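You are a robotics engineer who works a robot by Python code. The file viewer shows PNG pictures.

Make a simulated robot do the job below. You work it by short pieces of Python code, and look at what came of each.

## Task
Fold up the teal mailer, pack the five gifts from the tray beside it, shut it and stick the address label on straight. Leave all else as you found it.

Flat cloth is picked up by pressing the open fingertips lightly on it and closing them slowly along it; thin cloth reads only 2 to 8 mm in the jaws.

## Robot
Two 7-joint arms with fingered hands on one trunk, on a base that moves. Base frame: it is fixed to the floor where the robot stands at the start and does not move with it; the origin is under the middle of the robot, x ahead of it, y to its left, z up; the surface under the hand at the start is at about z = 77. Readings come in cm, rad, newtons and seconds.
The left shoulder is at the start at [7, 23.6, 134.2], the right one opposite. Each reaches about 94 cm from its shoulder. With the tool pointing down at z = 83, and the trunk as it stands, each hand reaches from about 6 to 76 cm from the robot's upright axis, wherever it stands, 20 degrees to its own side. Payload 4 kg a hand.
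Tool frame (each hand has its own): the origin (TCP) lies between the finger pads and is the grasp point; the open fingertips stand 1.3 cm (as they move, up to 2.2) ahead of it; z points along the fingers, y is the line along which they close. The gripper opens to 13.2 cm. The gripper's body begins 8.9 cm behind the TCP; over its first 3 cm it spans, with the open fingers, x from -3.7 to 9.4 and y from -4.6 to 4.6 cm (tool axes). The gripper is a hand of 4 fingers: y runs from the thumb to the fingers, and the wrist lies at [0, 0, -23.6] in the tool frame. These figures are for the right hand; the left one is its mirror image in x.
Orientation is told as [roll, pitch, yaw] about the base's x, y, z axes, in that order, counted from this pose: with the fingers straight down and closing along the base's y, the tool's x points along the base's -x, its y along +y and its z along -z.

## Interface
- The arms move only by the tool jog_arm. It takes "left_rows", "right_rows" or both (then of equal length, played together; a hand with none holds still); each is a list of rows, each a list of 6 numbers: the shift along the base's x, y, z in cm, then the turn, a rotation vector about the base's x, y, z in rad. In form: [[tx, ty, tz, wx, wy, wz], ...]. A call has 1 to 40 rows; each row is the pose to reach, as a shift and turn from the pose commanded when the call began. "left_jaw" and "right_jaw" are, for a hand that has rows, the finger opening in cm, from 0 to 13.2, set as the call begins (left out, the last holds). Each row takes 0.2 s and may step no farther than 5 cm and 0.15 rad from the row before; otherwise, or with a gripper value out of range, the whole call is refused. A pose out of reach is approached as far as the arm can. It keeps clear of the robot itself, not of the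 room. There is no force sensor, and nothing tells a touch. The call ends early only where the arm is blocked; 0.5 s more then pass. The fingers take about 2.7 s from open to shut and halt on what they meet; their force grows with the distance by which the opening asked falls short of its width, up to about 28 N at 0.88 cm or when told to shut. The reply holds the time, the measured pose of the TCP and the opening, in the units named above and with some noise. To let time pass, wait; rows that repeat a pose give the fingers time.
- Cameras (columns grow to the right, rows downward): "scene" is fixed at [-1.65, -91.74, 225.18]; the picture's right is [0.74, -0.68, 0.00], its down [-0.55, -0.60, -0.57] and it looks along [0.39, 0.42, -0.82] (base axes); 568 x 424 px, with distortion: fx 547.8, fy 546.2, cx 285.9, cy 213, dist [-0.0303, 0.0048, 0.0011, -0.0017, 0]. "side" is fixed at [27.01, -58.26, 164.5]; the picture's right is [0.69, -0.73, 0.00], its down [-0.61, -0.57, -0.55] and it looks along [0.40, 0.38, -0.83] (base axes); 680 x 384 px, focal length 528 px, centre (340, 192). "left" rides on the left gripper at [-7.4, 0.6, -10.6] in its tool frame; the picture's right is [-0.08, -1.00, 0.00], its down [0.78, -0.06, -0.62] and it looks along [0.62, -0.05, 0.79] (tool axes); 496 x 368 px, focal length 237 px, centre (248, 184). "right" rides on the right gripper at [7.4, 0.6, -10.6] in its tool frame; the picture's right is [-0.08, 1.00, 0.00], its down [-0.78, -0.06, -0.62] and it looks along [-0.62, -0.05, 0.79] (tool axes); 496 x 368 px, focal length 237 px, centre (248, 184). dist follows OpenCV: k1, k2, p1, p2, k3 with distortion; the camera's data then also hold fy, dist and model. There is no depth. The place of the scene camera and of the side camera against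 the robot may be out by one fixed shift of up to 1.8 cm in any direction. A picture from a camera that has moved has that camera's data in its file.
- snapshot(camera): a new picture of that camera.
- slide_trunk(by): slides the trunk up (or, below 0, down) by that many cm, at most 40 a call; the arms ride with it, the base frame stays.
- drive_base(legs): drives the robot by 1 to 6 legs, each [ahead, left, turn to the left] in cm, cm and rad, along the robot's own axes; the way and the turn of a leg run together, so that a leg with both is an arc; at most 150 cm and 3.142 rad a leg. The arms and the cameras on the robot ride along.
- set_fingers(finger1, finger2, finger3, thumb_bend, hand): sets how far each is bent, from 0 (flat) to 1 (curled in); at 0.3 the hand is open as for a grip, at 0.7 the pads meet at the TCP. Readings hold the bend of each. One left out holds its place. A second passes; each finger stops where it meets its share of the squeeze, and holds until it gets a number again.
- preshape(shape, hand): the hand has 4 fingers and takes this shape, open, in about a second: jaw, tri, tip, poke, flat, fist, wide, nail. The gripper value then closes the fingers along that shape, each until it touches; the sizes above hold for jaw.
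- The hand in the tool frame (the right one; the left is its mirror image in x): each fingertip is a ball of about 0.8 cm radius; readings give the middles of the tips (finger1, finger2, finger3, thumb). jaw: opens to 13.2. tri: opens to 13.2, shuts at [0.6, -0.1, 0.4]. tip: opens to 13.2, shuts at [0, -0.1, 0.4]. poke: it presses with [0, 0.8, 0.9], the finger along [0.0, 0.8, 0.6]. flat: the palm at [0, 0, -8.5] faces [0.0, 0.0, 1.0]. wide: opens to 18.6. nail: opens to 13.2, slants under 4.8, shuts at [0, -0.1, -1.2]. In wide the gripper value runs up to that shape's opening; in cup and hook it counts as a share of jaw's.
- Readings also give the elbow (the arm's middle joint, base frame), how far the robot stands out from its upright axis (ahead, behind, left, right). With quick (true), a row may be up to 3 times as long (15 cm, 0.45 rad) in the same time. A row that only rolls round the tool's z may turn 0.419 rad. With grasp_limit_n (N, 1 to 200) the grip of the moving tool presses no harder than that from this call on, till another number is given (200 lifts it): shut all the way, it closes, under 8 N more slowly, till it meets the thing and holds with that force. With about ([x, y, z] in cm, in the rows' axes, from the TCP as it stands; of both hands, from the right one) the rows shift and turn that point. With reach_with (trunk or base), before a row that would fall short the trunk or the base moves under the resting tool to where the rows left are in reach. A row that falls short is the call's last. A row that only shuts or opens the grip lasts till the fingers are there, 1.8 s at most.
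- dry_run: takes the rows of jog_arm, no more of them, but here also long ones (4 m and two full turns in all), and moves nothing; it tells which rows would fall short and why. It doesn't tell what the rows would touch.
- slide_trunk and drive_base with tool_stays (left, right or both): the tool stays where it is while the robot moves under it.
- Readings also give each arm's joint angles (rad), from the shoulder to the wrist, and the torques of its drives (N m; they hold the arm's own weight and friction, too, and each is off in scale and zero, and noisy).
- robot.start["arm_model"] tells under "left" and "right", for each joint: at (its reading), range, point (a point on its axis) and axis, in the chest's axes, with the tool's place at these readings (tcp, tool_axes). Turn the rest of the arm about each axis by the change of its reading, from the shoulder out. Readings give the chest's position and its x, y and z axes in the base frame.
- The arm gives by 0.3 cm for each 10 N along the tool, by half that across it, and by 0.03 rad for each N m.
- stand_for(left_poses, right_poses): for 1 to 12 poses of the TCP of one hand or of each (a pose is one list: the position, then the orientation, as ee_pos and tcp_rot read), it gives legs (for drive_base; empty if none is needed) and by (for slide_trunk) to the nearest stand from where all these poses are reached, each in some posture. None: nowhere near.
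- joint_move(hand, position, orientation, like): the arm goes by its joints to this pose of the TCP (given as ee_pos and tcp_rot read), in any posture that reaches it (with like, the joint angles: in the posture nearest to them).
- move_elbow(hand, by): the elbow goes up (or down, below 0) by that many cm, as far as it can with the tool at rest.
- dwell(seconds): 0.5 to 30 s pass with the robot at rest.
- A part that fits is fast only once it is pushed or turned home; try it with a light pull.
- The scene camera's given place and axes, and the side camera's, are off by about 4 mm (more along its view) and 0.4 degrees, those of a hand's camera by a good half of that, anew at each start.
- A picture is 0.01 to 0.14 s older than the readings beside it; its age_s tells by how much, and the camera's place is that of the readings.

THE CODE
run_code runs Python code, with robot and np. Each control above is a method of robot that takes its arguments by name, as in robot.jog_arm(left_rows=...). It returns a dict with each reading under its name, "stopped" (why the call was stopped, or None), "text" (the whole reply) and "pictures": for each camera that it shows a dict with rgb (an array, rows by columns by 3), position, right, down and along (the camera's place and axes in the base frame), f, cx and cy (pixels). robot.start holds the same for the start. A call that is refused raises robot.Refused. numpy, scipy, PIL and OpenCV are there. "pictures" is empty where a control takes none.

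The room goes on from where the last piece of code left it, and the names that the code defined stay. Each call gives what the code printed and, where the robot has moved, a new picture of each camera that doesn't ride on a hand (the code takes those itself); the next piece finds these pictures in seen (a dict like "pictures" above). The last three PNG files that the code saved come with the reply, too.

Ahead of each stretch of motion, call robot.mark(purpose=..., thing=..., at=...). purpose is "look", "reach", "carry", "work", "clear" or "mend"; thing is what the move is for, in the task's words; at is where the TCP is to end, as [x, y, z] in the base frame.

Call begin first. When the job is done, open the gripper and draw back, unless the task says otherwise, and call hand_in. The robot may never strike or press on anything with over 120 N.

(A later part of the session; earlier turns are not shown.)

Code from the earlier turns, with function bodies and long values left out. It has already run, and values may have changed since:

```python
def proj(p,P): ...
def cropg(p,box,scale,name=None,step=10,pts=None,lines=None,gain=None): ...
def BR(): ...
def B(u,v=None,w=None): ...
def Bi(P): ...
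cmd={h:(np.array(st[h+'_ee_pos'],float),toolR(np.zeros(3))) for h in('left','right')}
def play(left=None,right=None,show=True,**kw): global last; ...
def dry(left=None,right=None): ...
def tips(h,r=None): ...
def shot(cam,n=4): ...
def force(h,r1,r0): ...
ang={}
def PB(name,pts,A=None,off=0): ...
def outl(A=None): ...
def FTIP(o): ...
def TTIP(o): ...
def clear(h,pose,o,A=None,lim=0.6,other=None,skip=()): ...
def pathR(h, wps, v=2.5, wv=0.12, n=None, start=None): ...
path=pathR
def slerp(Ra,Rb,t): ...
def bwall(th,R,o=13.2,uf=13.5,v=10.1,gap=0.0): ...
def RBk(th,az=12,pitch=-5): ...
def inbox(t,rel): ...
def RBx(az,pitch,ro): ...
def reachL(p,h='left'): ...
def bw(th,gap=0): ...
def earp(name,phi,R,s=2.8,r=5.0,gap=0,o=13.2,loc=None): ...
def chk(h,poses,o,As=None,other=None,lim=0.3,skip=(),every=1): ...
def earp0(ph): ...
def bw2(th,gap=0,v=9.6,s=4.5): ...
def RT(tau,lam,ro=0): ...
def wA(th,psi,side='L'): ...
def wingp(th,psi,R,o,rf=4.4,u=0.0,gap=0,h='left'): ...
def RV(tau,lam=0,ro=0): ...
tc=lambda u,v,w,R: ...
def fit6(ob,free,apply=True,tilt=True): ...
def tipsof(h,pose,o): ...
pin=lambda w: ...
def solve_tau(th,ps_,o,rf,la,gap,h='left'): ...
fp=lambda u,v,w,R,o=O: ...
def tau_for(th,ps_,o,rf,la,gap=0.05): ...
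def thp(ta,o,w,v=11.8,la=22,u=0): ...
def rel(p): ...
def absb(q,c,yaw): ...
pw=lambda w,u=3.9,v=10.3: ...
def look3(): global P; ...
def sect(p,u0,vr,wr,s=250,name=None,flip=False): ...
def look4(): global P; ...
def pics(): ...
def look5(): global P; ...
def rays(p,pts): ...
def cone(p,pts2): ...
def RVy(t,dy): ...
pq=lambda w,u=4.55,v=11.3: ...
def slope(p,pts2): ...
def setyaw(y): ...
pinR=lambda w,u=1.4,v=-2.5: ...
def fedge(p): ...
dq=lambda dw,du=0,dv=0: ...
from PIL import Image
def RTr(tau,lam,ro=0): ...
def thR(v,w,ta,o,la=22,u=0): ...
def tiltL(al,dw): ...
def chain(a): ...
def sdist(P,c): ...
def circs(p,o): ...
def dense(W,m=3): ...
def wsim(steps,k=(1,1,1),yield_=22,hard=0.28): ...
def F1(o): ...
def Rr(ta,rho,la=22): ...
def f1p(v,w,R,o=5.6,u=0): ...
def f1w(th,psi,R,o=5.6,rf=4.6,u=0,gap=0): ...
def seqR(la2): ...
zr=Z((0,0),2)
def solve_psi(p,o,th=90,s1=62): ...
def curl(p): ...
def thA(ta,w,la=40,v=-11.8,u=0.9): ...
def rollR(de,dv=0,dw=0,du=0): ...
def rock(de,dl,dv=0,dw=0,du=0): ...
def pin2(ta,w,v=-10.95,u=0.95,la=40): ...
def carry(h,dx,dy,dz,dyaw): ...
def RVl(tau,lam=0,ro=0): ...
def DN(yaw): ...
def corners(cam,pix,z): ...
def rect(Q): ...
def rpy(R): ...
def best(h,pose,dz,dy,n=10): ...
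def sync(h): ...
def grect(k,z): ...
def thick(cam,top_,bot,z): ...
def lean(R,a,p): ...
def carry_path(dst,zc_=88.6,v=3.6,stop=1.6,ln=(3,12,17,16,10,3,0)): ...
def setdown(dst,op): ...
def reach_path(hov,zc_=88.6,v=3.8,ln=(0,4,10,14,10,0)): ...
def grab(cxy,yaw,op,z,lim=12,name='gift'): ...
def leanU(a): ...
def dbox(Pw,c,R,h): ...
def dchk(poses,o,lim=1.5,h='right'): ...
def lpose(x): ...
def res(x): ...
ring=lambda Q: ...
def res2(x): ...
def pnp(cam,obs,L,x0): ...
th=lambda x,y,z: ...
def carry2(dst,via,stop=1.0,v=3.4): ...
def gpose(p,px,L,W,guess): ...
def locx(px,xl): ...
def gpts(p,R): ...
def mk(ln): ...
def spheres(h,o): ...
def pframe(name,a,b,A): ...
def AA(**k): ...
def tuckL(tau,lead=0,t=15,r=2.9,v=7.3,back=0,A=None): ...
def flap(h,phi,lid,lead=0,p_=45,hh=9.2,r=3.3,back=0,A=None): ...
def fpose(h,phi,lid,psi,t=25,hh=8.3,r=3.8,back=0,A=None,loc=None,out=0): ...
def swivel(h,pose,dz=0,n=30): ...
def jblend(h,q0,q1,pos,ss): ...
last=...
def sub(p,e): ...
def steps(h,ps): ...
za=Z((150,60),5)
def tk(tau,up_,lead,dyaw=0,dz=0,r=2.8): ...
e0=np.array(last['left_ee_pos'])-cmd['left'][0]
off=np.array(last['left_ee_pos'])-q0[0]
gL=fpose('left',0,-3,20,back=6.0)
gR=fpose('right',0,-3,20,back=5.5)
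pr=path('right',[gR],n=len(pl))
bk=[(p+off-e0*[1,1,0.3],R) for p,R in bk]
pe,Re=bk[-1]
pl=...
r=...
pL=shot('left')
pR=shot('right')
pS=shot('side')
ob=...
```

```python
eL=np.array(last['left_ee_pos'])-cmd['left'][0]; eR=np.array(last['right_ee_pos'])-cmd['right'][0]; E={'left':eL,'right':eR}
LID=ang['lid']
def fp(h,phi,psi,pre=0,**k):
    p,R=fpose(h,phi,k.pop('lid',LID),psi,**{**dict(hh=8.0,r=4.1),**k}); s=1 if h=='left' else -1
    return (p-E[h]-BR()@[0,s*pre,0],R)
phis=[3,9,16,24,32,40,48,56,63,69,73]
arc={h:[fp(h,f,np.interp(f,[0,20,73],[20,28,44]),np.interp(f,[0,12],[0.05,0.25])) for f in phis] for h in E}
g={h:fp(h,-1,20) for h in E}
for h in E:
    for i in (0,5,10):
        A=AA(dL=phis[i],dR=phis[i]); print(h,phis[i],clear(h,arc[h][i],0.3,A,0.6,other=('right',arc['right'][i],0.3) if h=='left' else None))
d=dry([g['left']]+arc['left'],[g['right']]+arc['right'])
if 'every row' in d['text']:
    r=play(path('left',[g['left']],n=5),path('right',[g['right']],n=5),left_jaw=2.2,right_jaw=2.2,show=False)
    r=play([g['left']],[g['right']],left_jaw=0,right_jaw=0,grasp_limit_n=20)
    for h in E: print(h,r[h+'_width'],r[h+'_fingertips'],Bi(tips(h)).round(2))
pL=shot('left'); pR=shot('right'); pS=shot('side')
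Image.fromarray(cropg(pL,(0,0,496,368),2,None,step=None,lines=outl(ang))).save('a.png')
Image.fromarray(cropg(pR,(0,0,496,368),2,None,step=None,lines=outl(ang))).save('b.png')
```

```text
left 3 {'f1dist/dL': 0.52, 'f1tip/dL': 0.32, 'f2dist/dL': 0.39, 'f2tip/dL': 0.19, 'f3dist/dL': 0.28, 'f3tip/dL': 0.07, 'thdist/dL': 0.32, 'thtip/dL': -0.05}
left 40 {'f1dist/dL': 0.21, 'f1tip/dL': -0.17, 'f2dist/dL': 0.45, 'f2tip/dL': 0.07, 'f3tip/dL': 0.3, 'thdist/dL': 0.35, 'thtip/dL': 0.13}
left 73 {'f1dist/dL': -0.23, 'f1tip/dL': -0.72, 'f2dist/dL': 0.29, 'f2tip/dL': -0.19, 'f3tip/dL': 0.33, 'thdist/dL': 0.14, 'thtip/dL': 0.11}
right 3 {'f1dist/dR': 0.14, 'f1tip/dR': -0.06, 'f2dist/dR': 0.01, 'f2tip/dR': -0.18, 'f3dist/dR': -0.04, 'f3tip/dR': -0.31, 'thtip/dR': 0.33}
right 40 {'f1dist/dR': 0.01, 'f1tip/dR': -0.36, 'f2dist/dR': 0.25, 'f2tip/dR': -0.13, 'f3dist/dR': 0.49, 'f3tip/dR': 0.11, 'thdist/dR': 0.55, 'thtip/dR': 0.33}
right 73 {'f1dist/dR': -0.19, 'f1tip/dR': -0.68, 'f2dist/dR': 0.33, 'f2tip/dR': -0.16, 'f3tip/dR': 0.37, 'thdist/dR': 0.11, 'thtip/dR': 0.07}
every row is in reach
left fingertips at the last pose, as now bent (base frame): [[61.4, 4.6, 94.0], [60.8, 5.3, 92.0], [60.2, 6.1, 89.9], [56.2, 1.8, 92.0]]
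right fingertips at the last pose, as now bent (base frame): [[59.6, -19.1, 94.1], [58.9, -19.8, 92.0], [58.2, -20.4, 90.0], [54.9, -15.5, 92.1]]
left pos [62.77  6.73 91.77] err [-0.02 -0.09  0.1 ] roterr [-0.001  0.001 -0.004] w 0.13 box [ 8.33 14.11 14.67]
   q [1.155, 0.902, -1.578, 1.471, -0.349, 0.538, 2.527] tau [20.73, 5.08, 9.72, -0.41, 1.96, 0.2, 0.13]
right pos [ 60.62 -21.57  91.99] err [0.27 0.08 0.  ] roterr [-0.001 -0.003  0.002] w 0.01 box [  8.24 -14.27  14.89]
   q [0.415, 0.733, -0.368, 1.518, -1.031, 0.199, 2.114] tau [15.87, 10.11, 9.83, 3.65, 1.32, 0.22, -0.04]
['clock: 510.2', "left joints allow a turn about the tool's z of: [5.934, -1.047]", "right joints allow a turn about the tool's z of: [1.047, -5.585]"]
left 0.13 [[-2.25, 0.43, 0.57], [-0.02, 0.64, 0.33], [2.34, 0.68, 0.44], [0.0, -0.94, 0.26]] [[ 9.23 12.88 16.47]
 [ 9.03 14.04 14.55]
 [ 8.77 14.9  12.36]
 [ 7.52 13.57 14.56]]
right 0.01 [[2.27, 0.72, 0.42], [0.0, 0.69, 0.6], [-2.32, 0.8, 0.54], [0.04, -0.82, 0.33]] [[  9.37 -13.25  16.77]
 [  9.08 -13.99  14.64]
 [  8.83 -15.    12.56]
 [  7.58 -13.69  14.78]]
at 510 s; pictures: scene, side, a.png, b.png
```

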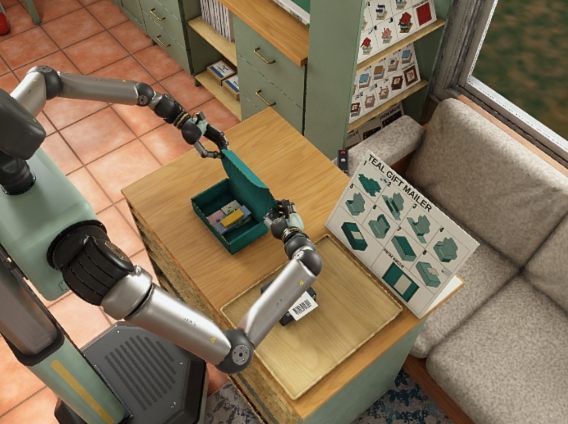

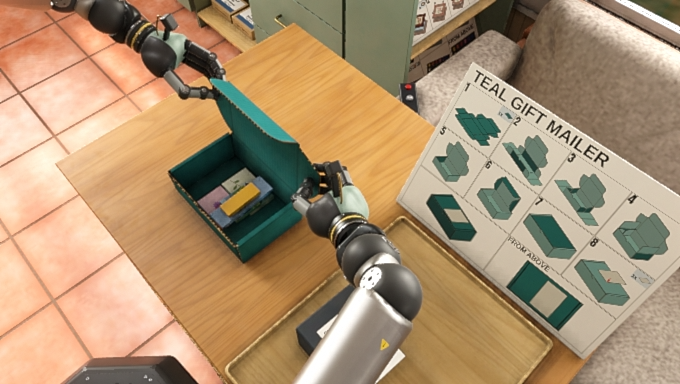

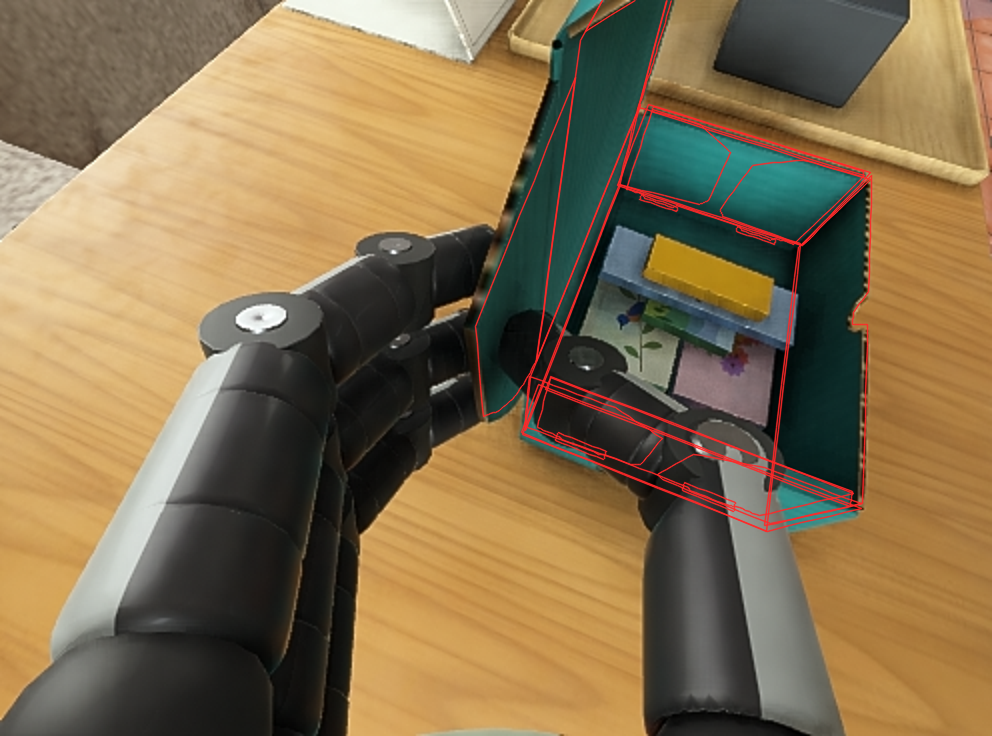

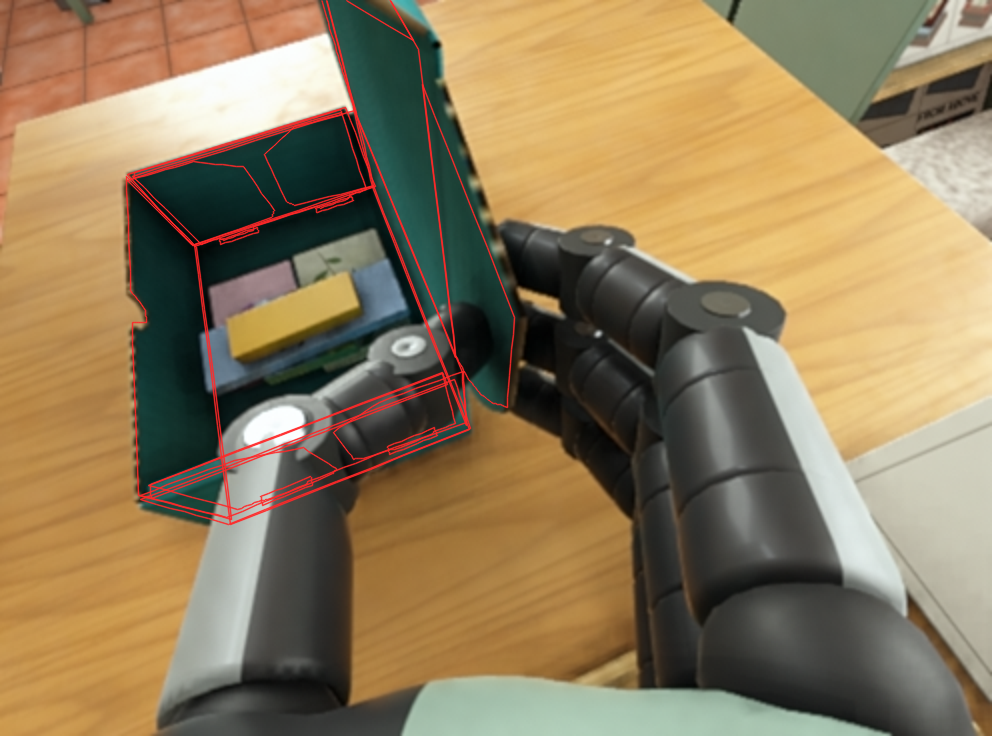

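```python
robot.mark(purpose='work',thing="dust flaps of the mailer's lid, fold them in",at=[float(v) for v in arc['left'][-1][0]])
print(steps('left',arc['left']),steps('right',arc['right'])); r0=last
r=play(arc['left'][:6],arc['right'][:6])
for h in E: print(h,r[h+'_width'],r[h+'_fingertips'],force(h,r,r0).round(1))
A=AA(dL=40,dR=40)
pL=shot('left'); pR=shot('right'); pS=shot('side')
Image.fromarray(cropg(pL,(0,0,496,368),2,None,step=None,lines=outl(A))).save('a.png')
Image.fromarray(cropg(pR,(0,0,496,368),2,None,step=None,lines=outl(A))).save('b.png')
cropg(pS,(150,60,330,280),5,'c.png',lines=outl(A),gain=0.8);
```

```text
(0.04900094201825594, 0.5920721448964616) (0.0490009420182559, 0.5920721448964735)
left pos [60.1   6.34 92.05] err [0.19 0.55 0.15] roterr [0.007 0.003 0.002] w 0.15 box [ 5.69 13.53 14.95]
   q [1.016, 1.037, -1.504, 1.782, -0.199, 0.15, 2.646] tau [16.09, -1.22, 9.54, 5.46, 2.42, 1.79, 0.04]
right pos [ 57.75 -20.69  92.19] err [ 0.09 -0.48 -0.03] roterr [-0.003 -0.004 -0.004] w 0.07 box [  5.32 -13.6   15.09]
   q [0.119, 0.728, -0.227, 1.852, -0.794, -0.073, 2.283] tau [12.66, 3.21, 5.68, 8.02, 1.14, 2.15, -0.09]
['clock: 511.9', "left joints allow a turn about the tool's z of: [5.934, -0.349]", "right joints allow a turn about the tool's z of: [0.873, -5.585]"]
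left 0.15 [[-2.27, 0.73, 0.5], [0.07, 0.67, 0.42], [2.21, 0.59, 0.53], [0.05, -0.88, 0.21]] [ 1.4 11.   1. ]
right 0.07 [[2.25, 0.87, 0.47], [0.0, 0.69, 0.6], [-2.28, 0.66, 0.38], [-0.01, -0.72, 0.29]] [ -3.9 -15.6   2.3]
at 512 s; pictures: scene, side, a.png, b.png, c.png
```

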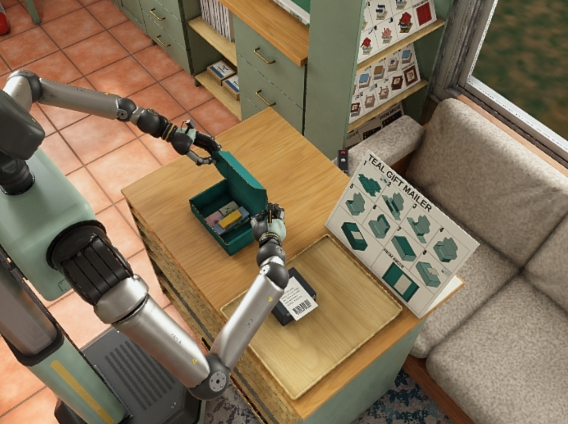

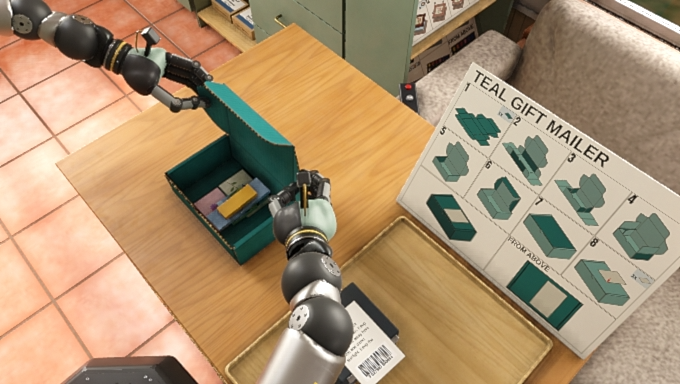

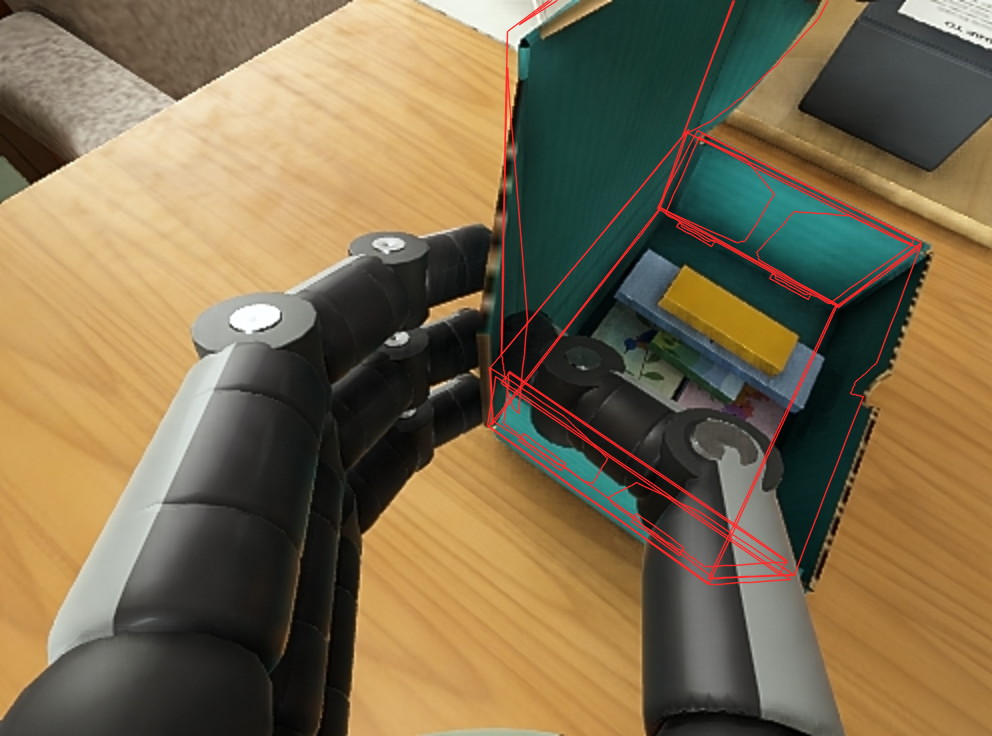

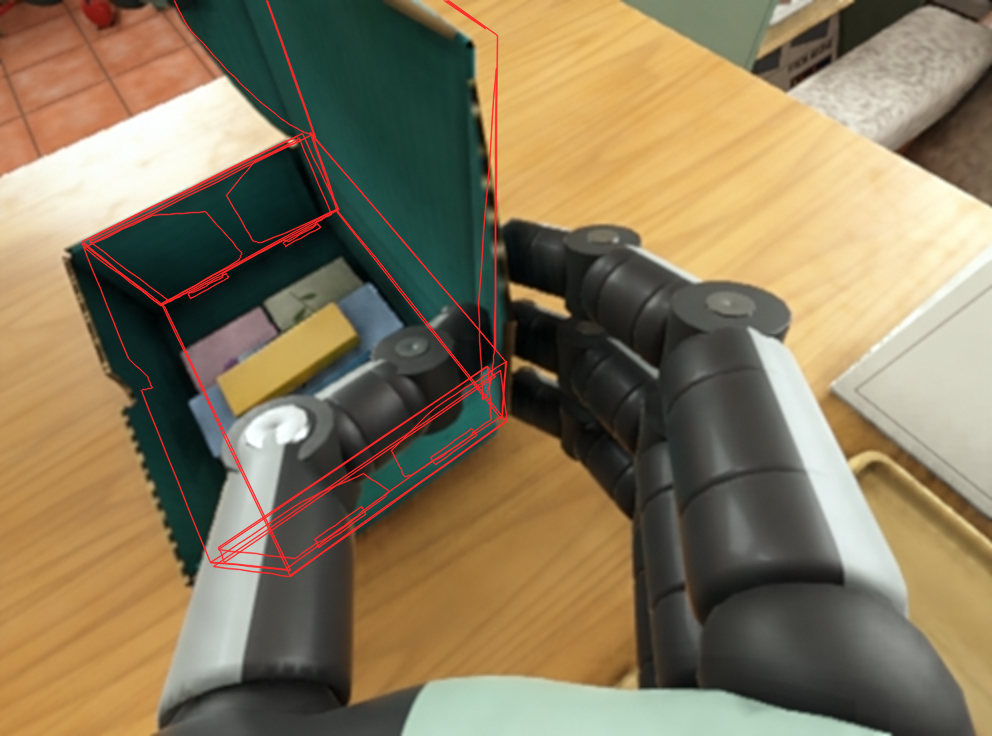

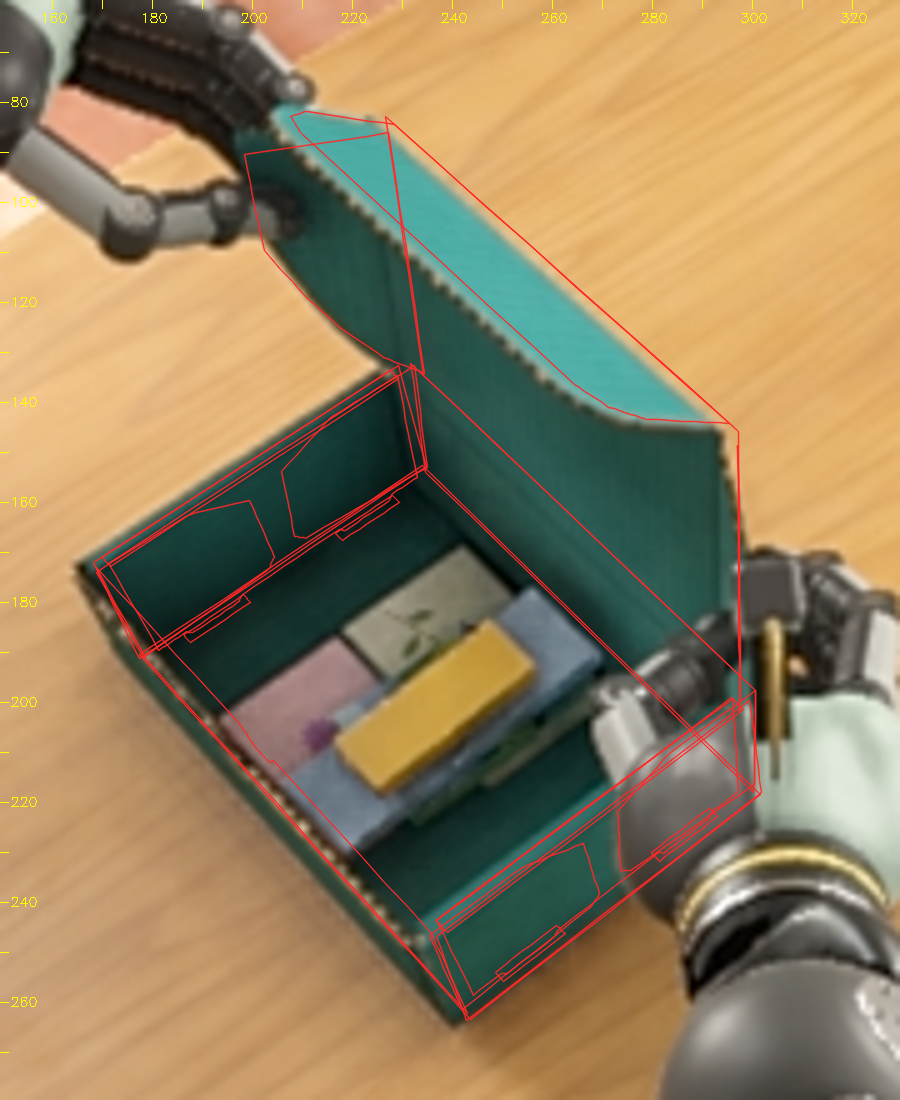

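```python
phis=[47,55,63,70,76,80]
arc={h:[fp(h,f,np.interp(f,[0,20,73,80],[20,28,46,49]),0.3) for f in phis] for h in E}
d=dry(arc['left'],arc['right'])
if 'every row' in d['text']:
    r=play(arc['left'],arc['right'])
    for h in E: print(h,r[h+'_width'],r[h+'_fingertips'],force(h,r,r0).round(1))
A=AA(dL=75,dR=75)
pL=shot('left'); pR=shot('right'); pS=shot('side')
Image.fromarray(cropg(pL,(0,0,496,368),2,None,step=None,lines=outl(A))).save('a.png')
Image.fromarray(cropg(pR,(0,0,496,368),2,None,step=None,lines=outl(A))).save('b.png')
cropg(pS,(150,60,330,280),5,'c.png',lines=outl(A),gain=0.8);
```

```text
every row is in reach
left fingertips at the last pose, as now bent (base frame): [[59.7, 2.8, 94.0], [58.9, 3.5, 92.0], [58.2, 4.1, 89.9], [57.7, 2.6, 92.1]]
right fingertips at the last pose, as now bent (base frame): [[58.2, -17.2, 94.1], [57.4, -17.7, 92.0], [56.5, -18.3, 90.0], [56.3, -16.6, 92.1]]
left pos [58.45  4.09 92.12] err [0.2  0.73 0.1 ] roterr [-0.001  0.003  0.024] w 0.1 box [ 4.21 11.17 15.02]
   q [0.915, 1.031, -1.515, 1.998, 0.0, -0.298, 2.702] tau [13.91, -3.49, 8.21, 8.13, 1.34, 2.67, -0.54]
right pos [ 56.66 -18.17  92.26] err [ 0.3  -0.61 -0.08] roterr [-0.    -0.003 -0.026] w 0.01 box [  4.04 -11.16  15.16]
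   q [-0.052, 0.613, -0.246, 2.07, -0.513, -0.44, 2.278] tau [9.33, 0.55, 0.71, 10.45, -0.55, 2.94, -0.52]
['clock: 513.7', "left joints allow a turn about the tool's z of: [5.934, -0.349]", "right joints allow a turn about the tool's z of: [1.047, -5.585]"]
left 0.1 [[-2.28, 1.15, 0.61], [0.07, 0.67, 0.42], [2.28, 0.3, 0.39], [-0.07, -1.0, 0.35]] [ 6.8 11.8  0. ]
right 0.01 [[2.3, 1.14, 0.45], [0.0, 0.69, 0.6], [-2.21, 0.37, 0.33], [0.04, -0.97, 0.38]] [  2.1 -18.4   1.3]
at 514 s; pictures: scene, side, a.png, b.png, c.png
```

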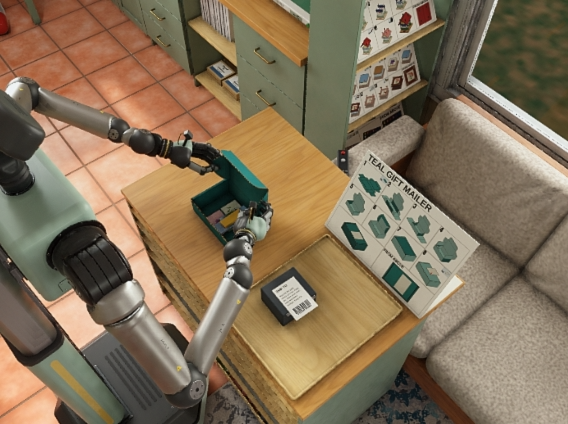

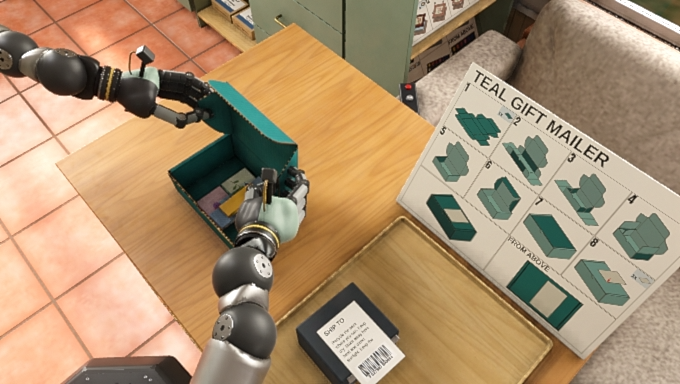

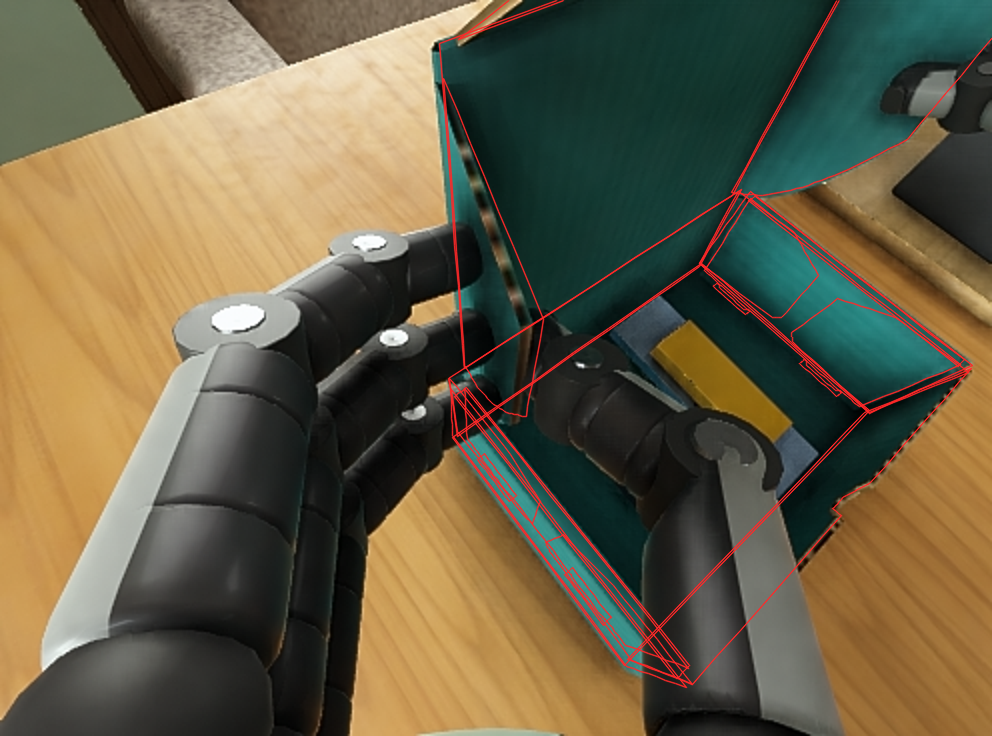

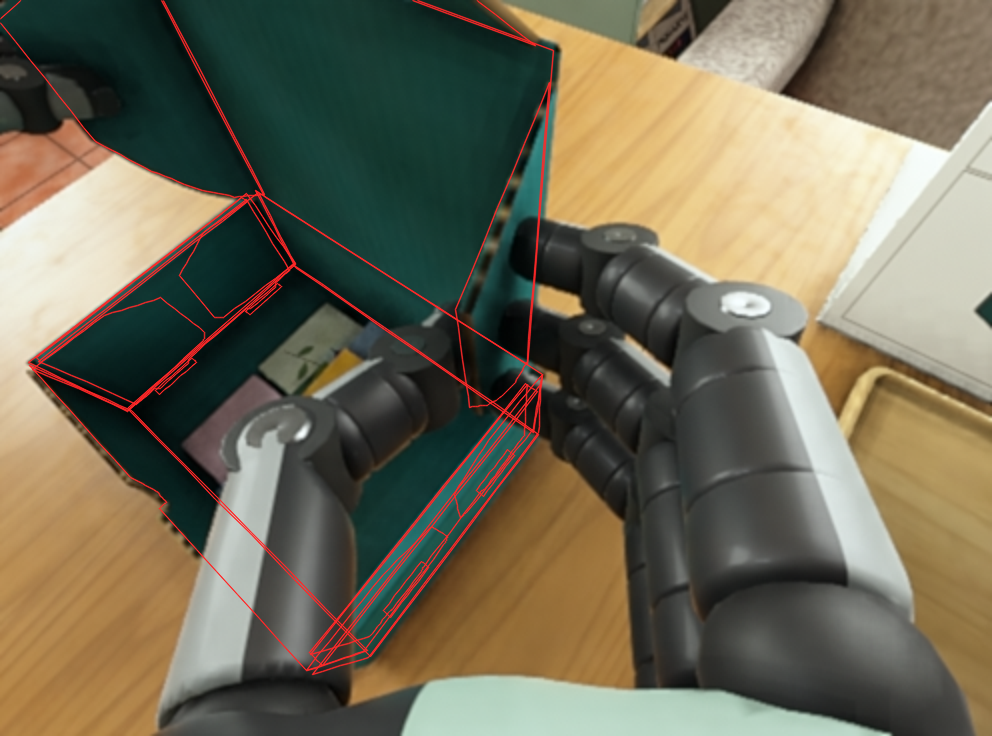

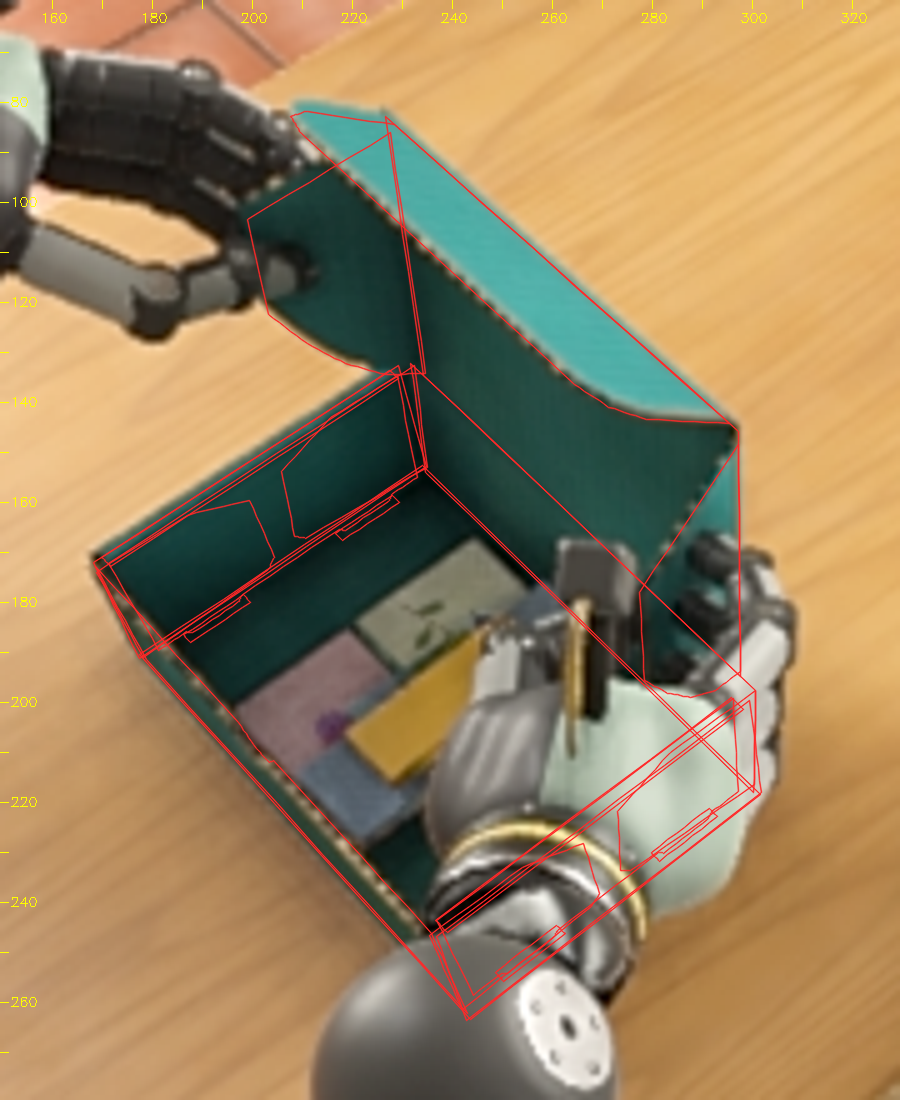

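```python
O7=7.0; F1=np.array([2.3,*FTIP(O7)[1:]]); print(F1,TTIP(O7))
def push(h,phi,lid,psi=32,r=4.4,hh=9.6,gap=0,pre=0,t=25): return fp(h,phi,psi,pre,lid=lid,t=t,hh=hh,r=r,loc=F1,out=0.91+gap)
rel={h:path(h,[push(h,40,LID,gap=0.3)],n=8) for h in E}
for i in range(8):
    for o in (min(7,0.98*(i+1)),min(7,max(0.2,0.98*(i-1)))):
        p,R=rel['left'][i]; f=Bi(p+eL+R@[-2.3,*FTIP(o)[1:]]); t_=Bi(p+eL+R@TTIP(o))
        def pol(q): 
            d=q-PB('lid',[(13.45+9,9.65)],ang)[0]; return (round(np.degrees(np.arctan2(-d[0],d[1]))),round(np.hypot(d[0],d[1]),1))
        print(i,round(o,1),'f1 angle,r',pol(f),'thumb',pol(t_),end='  |  ')
    print()
seq=[(50,LID,4.4),(62,LID,4.25),(74,LID+1,4.1),(86,LID+3,3.9),(95,LID+6,3.8),(97,LID+14,3.8),(97,LID+23,3.8),(97,LID+32,3.8),(97,LID+41,3.8),(97,LID+50,3.8),(97,LID+57,3.8)]
ps={h:[push(h,f,l,r=r_,pre=0.2) for f,l,r_ in seq] for h in E}
for i,(f,l,r_) in enumerate(seq):
    A=AA(dL=f,dR=f,lid=l); p=ps['left'][i]; print(i,Bi(p[0]).round(1),{k:v for k,v in clear('left',(p[0]+eL,p[1]),7,A,1.0,other=('right',ps['right'][i],7)).items()})
dry(rel['left']+ps['left'],rel['right']+ps['right']);
```

```text
[2.3   4.296 0.544] [ 0.    -4.469  0.42 ]
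0 1.0 f1 angle,r (72, 2.7) thumb (96, 5.2)  |  0 0.2 f1 angle,r (79, 2.9) thumb (93, 4.9)  |  
1 2.0 f1 angle,r (60, 2.9) thumb (95, 5.9)  |  1 0.2 f1 angle,r (75, 3.2) thumb (89, 5.2)  |  
2 2.9 f1 angle,r (50, 3.2) thumb (94, 6.6)  |  2 1.0 f1 angle,r (66, 3.4) thumb (87, 5.9)  |  
3 3.9 f1 angle,r (42, 3.5) thumb (92, 7.3)  |  3 2.0 f1 angle,r (57, 3.6) thumb (87, 6.6)  |  
4 4.9 f1 angle,r (35, 3.8) thumb (91, 8.1)  |  4 2.9 f1 angle,r (49, 3.9) thumb (86, 7.3)  |  
5 5.9 f1 angle,r (29, 4.2) thumb (89, 8.9)  |  5 3.9 f1 angle,r (43, 4.2) thumb (85, 8.1)  |  
6 6.9 f1 angle,r (24, 4.5) thumb (88, 9.7)  |  6 4.9 f1 angle,r (37, 4.4) thumb (85, 8.9)  |  
7 7 f1 angle,r (24, 4.5) thumb (88, 9.9)  |  7 5.9 f1 angle,r (31, 4.5) thumb (86, 9.4)  |  
0 [ 1.3 12.  14.4] {'f1dist/dL': 0.24, 'f1tip/dL': -0.14, 'f2dist/dL': 0.65, 'f2tip/dL': 0.27, 'f3tip/dL': 0.76}
1 [ 0.8 11.3 14.4] {'f1dist/dL': 0.28, 'f1tip/dL': -0.17, 'f2dist/dL': 0.85, 'f2tip/dL': 0.4, 'f3tip/dL': 0.99}
2 [ 0.2 10.5 14.4] {'f1dist/dL': 0.31, 'f1tip/dL': -0.18, 'f2dist/dL': 0.99, 'f2tip/dL': 0.51}
3 [-0.3  9.7 14.3] {'f1dist/dL': 0.32, 'f1tip/dL': -0.19, 'f2tip/dL': 0.6}
4 [-0.8  9.  14.1] {'f1dist/dL': 0.32, 'f1tip/dL': -0.19, 'f2tip/dL': 0.68}
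5 [-2.1  8.9 13.4] {'f1dist/dL': 0.31, 'f1tip/dL': -0.19, 'f2tip/dL': 0.73}
6 [-3.4  8.9 12.5] {'f1dist/dL': 0.31, 'f1tip/dL': -0.19, 'f2tip/dL': 0.77}
7 [-4.6  8.9 11.3] {'f1dist/dL': 0.3, 'f1tip/dL': -0.19, 'f2tip/dL': 0.8}
8 [-5.5  8.9 10. ] {'f1dist/dL': 0.3, 'f1tip/dL': -0.19, 'f2tip/dL': 0.83, 'f3tip/oL': 0.54, 'f3tip/sL': 0.54, 'f3tip/iL': 0.9}
9 [-6.3  8.9  8.6] {'f3dist/eFL': 0.68, 'f3tip/eFL': 0.15, 'f1dist/dL': 0.3, 'f1tip/dL': -0.19, 'f2tip/dL': 0.85, 'f2tip/oL': 0.98, 'f3dist/oL': 0.35, 'f3tip/oL': -0.16, 'f2tip/sL': 0.95, 'f3dist/sL': 0.35, 'f3tip/sL': -0.13, 'f2tip/iL': 0.98, 'f3dist/iL': 0.99, 'f3tip/iL': 0.48}
10 [-6.7  8.9  7.4] {'f2dist/eFL': 0.49, 'f2tip/eFL': 0.12, 'f3dist/eFL': 0.65, 'f3tip/eFL': 0.14, 'f1dist/dL': 0.3, 'f1tip/dL': -0.19, 'f2tip/dL': 0.87, 'f2dist/oL': 0.08, 'f2tip/oL': -0.21, 'f3dist/oL': 0.35, 'f3tip/oL': -0.16, 'f2dist/sL': 0.08, 'f2tip/sL': -0.23, 'f3dist/sL': 0.82, 'f3tip/sL': 0.68, 'f2dist/iL': 0.43, 'f2tip/iL': -0.08, 'f3dist/iL': 0.99, 'f3tip/iL': 0.48}
every row is in reach
left fingertips at the last pose, as now bent (base frame): [[49.0, 1.8, 86.5], [48.1, 2.6, 84.5], [47.3, 3.3, 82.4], [46.6, 1.9, 84.5]]
right fingertips at the last pose, as now bent (base frame): [[47.7, -14.7, 86.6], [46.8, -15.1, 84.5], [45.9, -15.9, 82.5], [45.4, -14.3, 84.5]]
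at 514 s; pictures: scene, side
```

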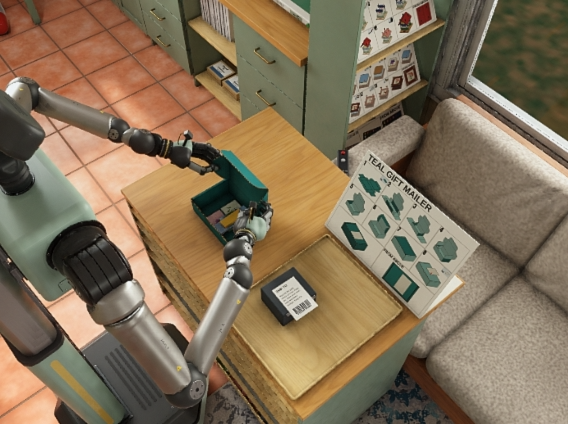

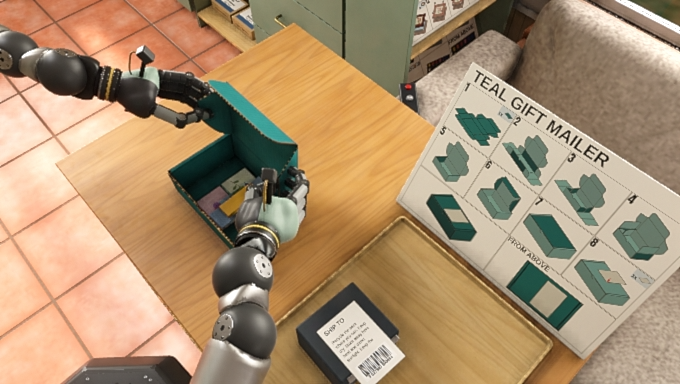

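```python
K=dict(psi=26,t=38,hh=10.0)
seq=[(50,LID,4.3),(62,LID,4.15),(74,LID+1,4.0),(85,LID+3,3.8),(93,LID+7,3.7),(95,LID+14,3.7),(95,LID+23,3.7),(95,LID+32,3.7),(95,LID+41,3.7),(95,LID+49,3.7),(95,LID+55,3.7)]
ps={h:[push(h,f,l,r=r_,pre=0.2,**K) for f,l,r_ in seq] for h in E}
for i,(f,l,r_) in enumerate(seq):
    if i in(0,4,8,9,10):
        A=AA(dL=f,dR=f,lid=l); p=ps['left'][i]; print(i,Bi(p[0]).round(1),{k:v for k,v in clear('left',(p[0]+eL,p[1]),7,A,1.0,other=('right',ps['right'][i],7)).items()})
tg={h:push(h,40,LID,gap=0.35,**K) for h in E}
rel={h:[(cmd[h][0]+(tg[h][0]-cmd[h][0])*s,slerp(cmd[h][1],tg[h][1],s)) for s in (0,0.04,0.12,0.26,0.45,0.66,0.86,1)] for h in E}
print(steps('left',rel['left']+ps['left']))
d=dry(rel['left']+ps['left'],rel['right']+ps['right'])
if 'every row' in d['text']:
    r=play(rel['left'],rel['right'],left_jaw=O7,right_jaw=O7)
    for h in E: print(h,r[h+'_width'],r[h+'_fingertips'])
    A=AA(dL=38,dR=38)
    pL=shot('left'); pR=shot('right'); pS=shot('side')
    Image.fromarray(cropg(pL,(0,0,496,368),2,None,step=None,lines=outl(A))).save('a.png')
    Image.fromarray(cropg(pR,(0,0,496,368),2,None,step=None,lines=outl(A))).save('b.png')
    cropg(pS,(150,60,330,280),5,'c.png',lines=outl(A),gain=0.8)
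```

```text
0 [ 1.2 12.7 15.1] {'f1dist/dL': 0.24, 'f1tip/dL': -0.14, 'f2dist/dL': 0.92, 'f2tip/dL': 0.53}
4 [-1.1 10.  14.8] {'f1dist/dL': 0.26, 'f1tip/dL': -0.19}
8 [-5.9  9.9 10.8] {'f1dist/dL': 0.24, 'f1tip/dL': -0.19}
9 [-6.7  9.9  9.5] {'f1dist/dL': 0.24, 'f1tip/dL': -0.19}
10 [-7.1  9.9  8.5] {'f1dist/dL': 0.24, 'f1tip/dL': -0.19, 'f2tip/oL': 0.83, 'f3tip/oL': 0.88, 'f2tip/sL': 0.83, 'f3tip/sL': 0.89}
(0.09667511416424815, 1.6767277664567444)
every row is in reach
left fingertips at the last pose, as now bent (base frame): [[48.7, 2.3, 87.2], [47.8, 3.6, 85.5], [46.9, 4.7, 83.6], [46.2, 3.0, 85.5]]
right fingertips at the last pose, as now bent (base frame): [[47.4, -15.1, 87.3], [46.3, -16.0, 85.4], [45.3, -17.3, 83.8], [44.9, -15.3, 85.5]]
left pos [56.34  6.65 92.28] err [-0.09 -0.09  0.12] roterr [-0.002  0.    -0.003] w 6.96 box [ 1.92 13.57 15.18]
   q [1.162, 1.045, -1.513, 1.854, -0.534, 0.129, 2.655] tau [17.35, 3.85, 9.41, 0.86, 1.89, 0.27, 0.12]
right pos [ 54.07 -20.51  92.36] err [-0.    0.13 -0.12] roterr [ 0.004 -0.004 -0.002] w 6.95 box [  1.63 -13.69  15.26]
   q [0.262, 0.813, -0.293, 1.922, -1.061, -0.14, 2.426] tau [12.92, 7.89, 8.59, 3.76, 1.31, 0.12, 0.01]
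['clock: 517.5', "left joints allow a turn about the tool's z of: [5.934, -0.349]", "right joints allow a turn about the tool's z of: [0.524, -5.585]"]
left 6.96 [[-2.33, 4.3, 0.45], [-0.06, 4.35, 0.56], [2.27, 4.32, 0.49], [-0.03, -4.41, 0.44]]
right 6.95 [[2.35, 4.3, 0.58], [0.07, 4.28, 0.5], [-2.37, 4.26, 0.51], [0.03, -4.42, 0.31]]
at 518 s; pictures: scene, side, a.png, b.png, c.png
```

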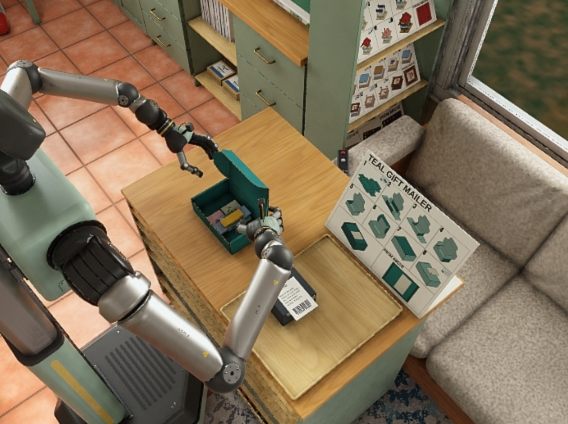

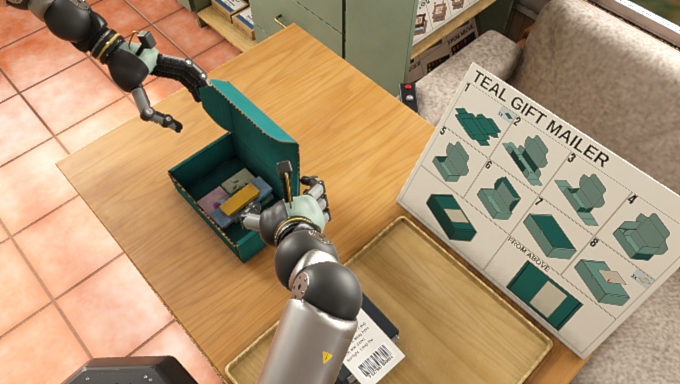

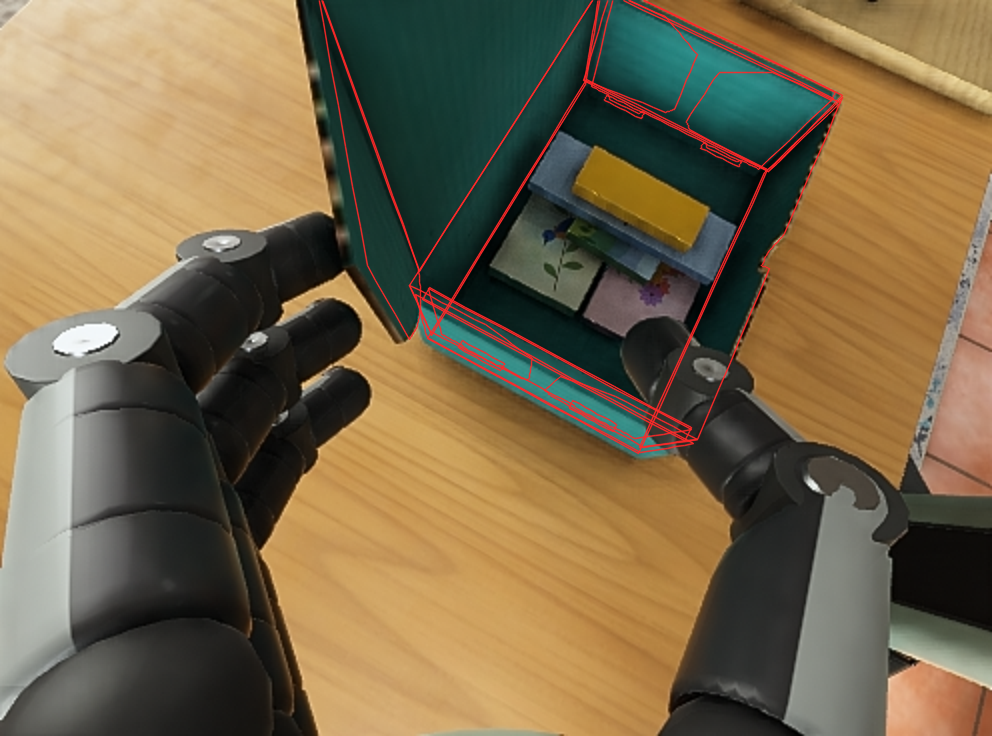

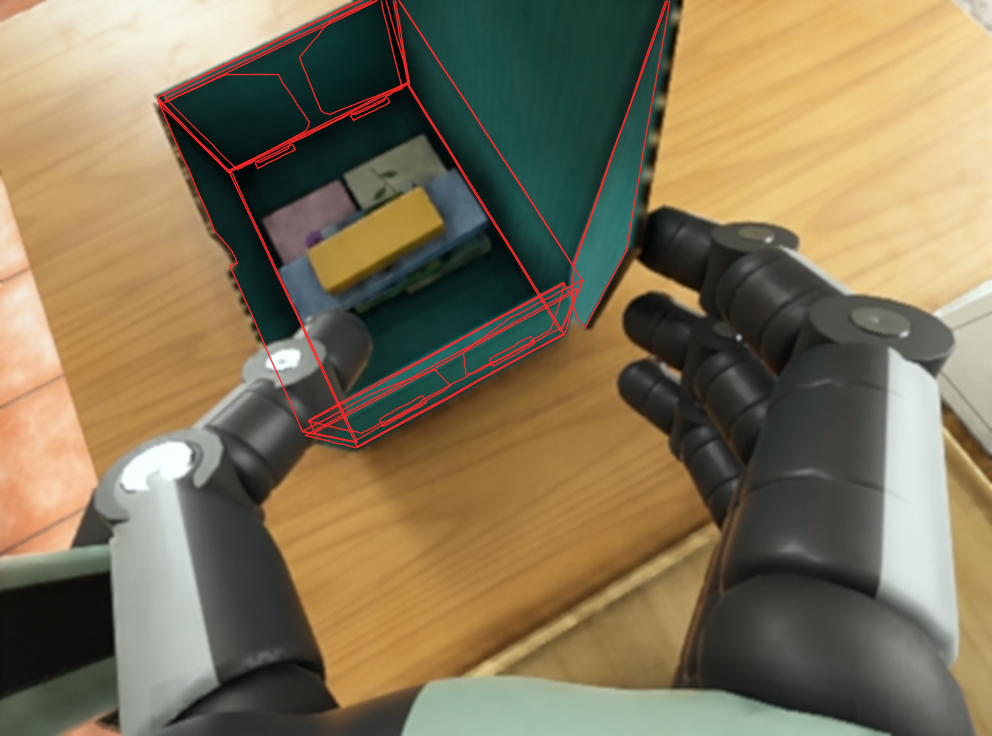

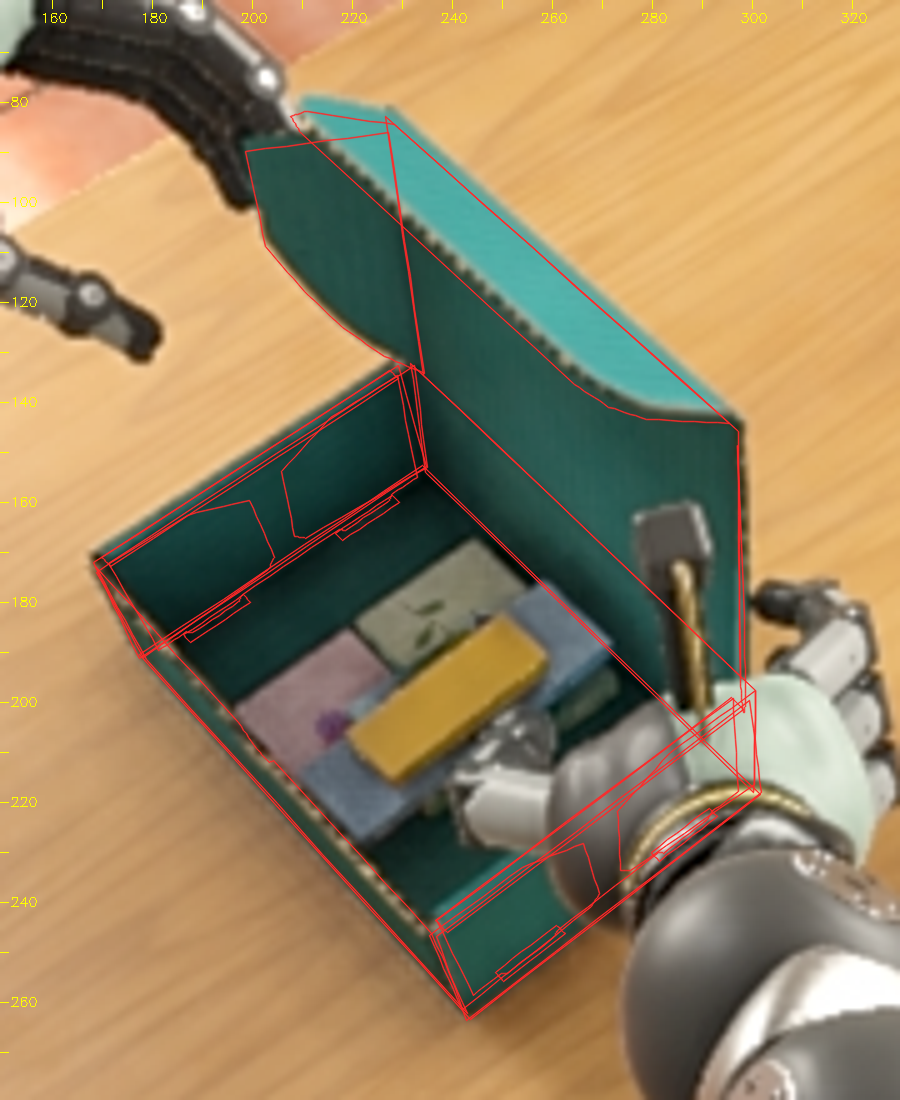

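```python
E={h:np.array(last[h+'_ee_pos'])-cmd[h][0] for h in E}; print(E)
seq=[(44,LID,4.35,0),(54,LID,4.25,0),(65,LID,4.1,0),(76,LID+1,3.95,0.05),(86,LID+3,3.8,0.1),(93,LID+7,3.7,0.15),(95,LID+14,3.7,0.2),(95,LID+22,3.7,0.2),(95,LID+31,3.7,0.2),(95,LID+40,3.7,0.2),(95,LID+48,3.7,0.2),(95,LID+54,3.7,0.2),(95,LID+57,3.7,0.2)]
def pz(h,f,l,r_,dz,pre): p,R=push(h,f,l,r=r_,pre=pre,**K); return (p-[0,0,dz],R)
ps={h:[pz(h,*s,np.interp(s[0],[40,80],[0.1,0.3])) for s in seq] for h in E}
robot.mark(purpose='work',thing="dust flaps and lid of the mailer, bring them down inside the side walls",at=[float(v) for v in ps['left'][-1][0]])
r0=last
r=play(ps['left'][:8],ps['right'][:8])
for h in E: print(h,r[h+'_width'],r[h+'_fingertips'],force(h,r,r0).round(1))
A=AA(dL=93,dR=93,lid=LID+22)
def views(A):
    global pL,pR,pS
    pL=shot('left'); pR=shot('right'); pS=shot('side')
    Image.fromarray(cropg(pL,(0,0,496,368),2,None,step=None,lines=outl(A) if A else None,gain=0.8)).save('a.png')
    Image.fromarray(cropg(pR,(0,0,496,368),2,None,step=None,lines=outl(A) if A else None,gain=0.8)).save('b.png')
    cropg(pS,(150,60,330,280),5,'c.png',lines=outl(A) if A else None,gain=0.8)
views(A)
```

```text
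{'left': array([-0.088, -0.091,  0.121]), 'right': array([-0.001,  0.134, -0.118])}
left pos [50.52  3.26 90.52] err [-0.07 -0.04  0.16] roterr [-0.001 -0.001 -0.001] w 6.82 box [-3.64  9.76 13.42]
   q [1.082, 1.066, -1.548, 2.019, -0.447, -0.033, 2.656] tau [14.92, 4.51, 8.94, 1.53, 1.91, 0.39, 0.05]
right pos [ 49.25 -16.15  90.54] err [ 0.16  0.14 -0.06] roterr [ 0.001 -0.008  0.002] w 6.85 box [-3.49 -9.69 13.44]
   q [0.134, 0.784, -0.323, 2.072, -0.976, -0.264, 2.429] tau [10.87, 6.9, 7.91, 4.28, 1.35, 0.19, -0.08]
['clock: 519.6', "left joints allow a turn about the tool's z of: [5.76, -0.349]", "right joints allow a turn about the tool's z of: [0.524, -5.585]"]
left 6.82 [[-2.26, 3.98, 0.54], [-0.06, 4.35, 0.56], [2.27, 4.32, 0.49], [-0.02, -4.36, 0.23]] [0.9 0.2 0.7]
right 6.85 [[2.37, 3.97, 0.59], [0.07, 4.28, 0.5], [-2.37, 4.26, 0.51], [0.03, -4.42, 0.31]] [-0.9 -3.   2.4]
at 520 s; pictures: scene, side, a.png, b.png, c.png
```

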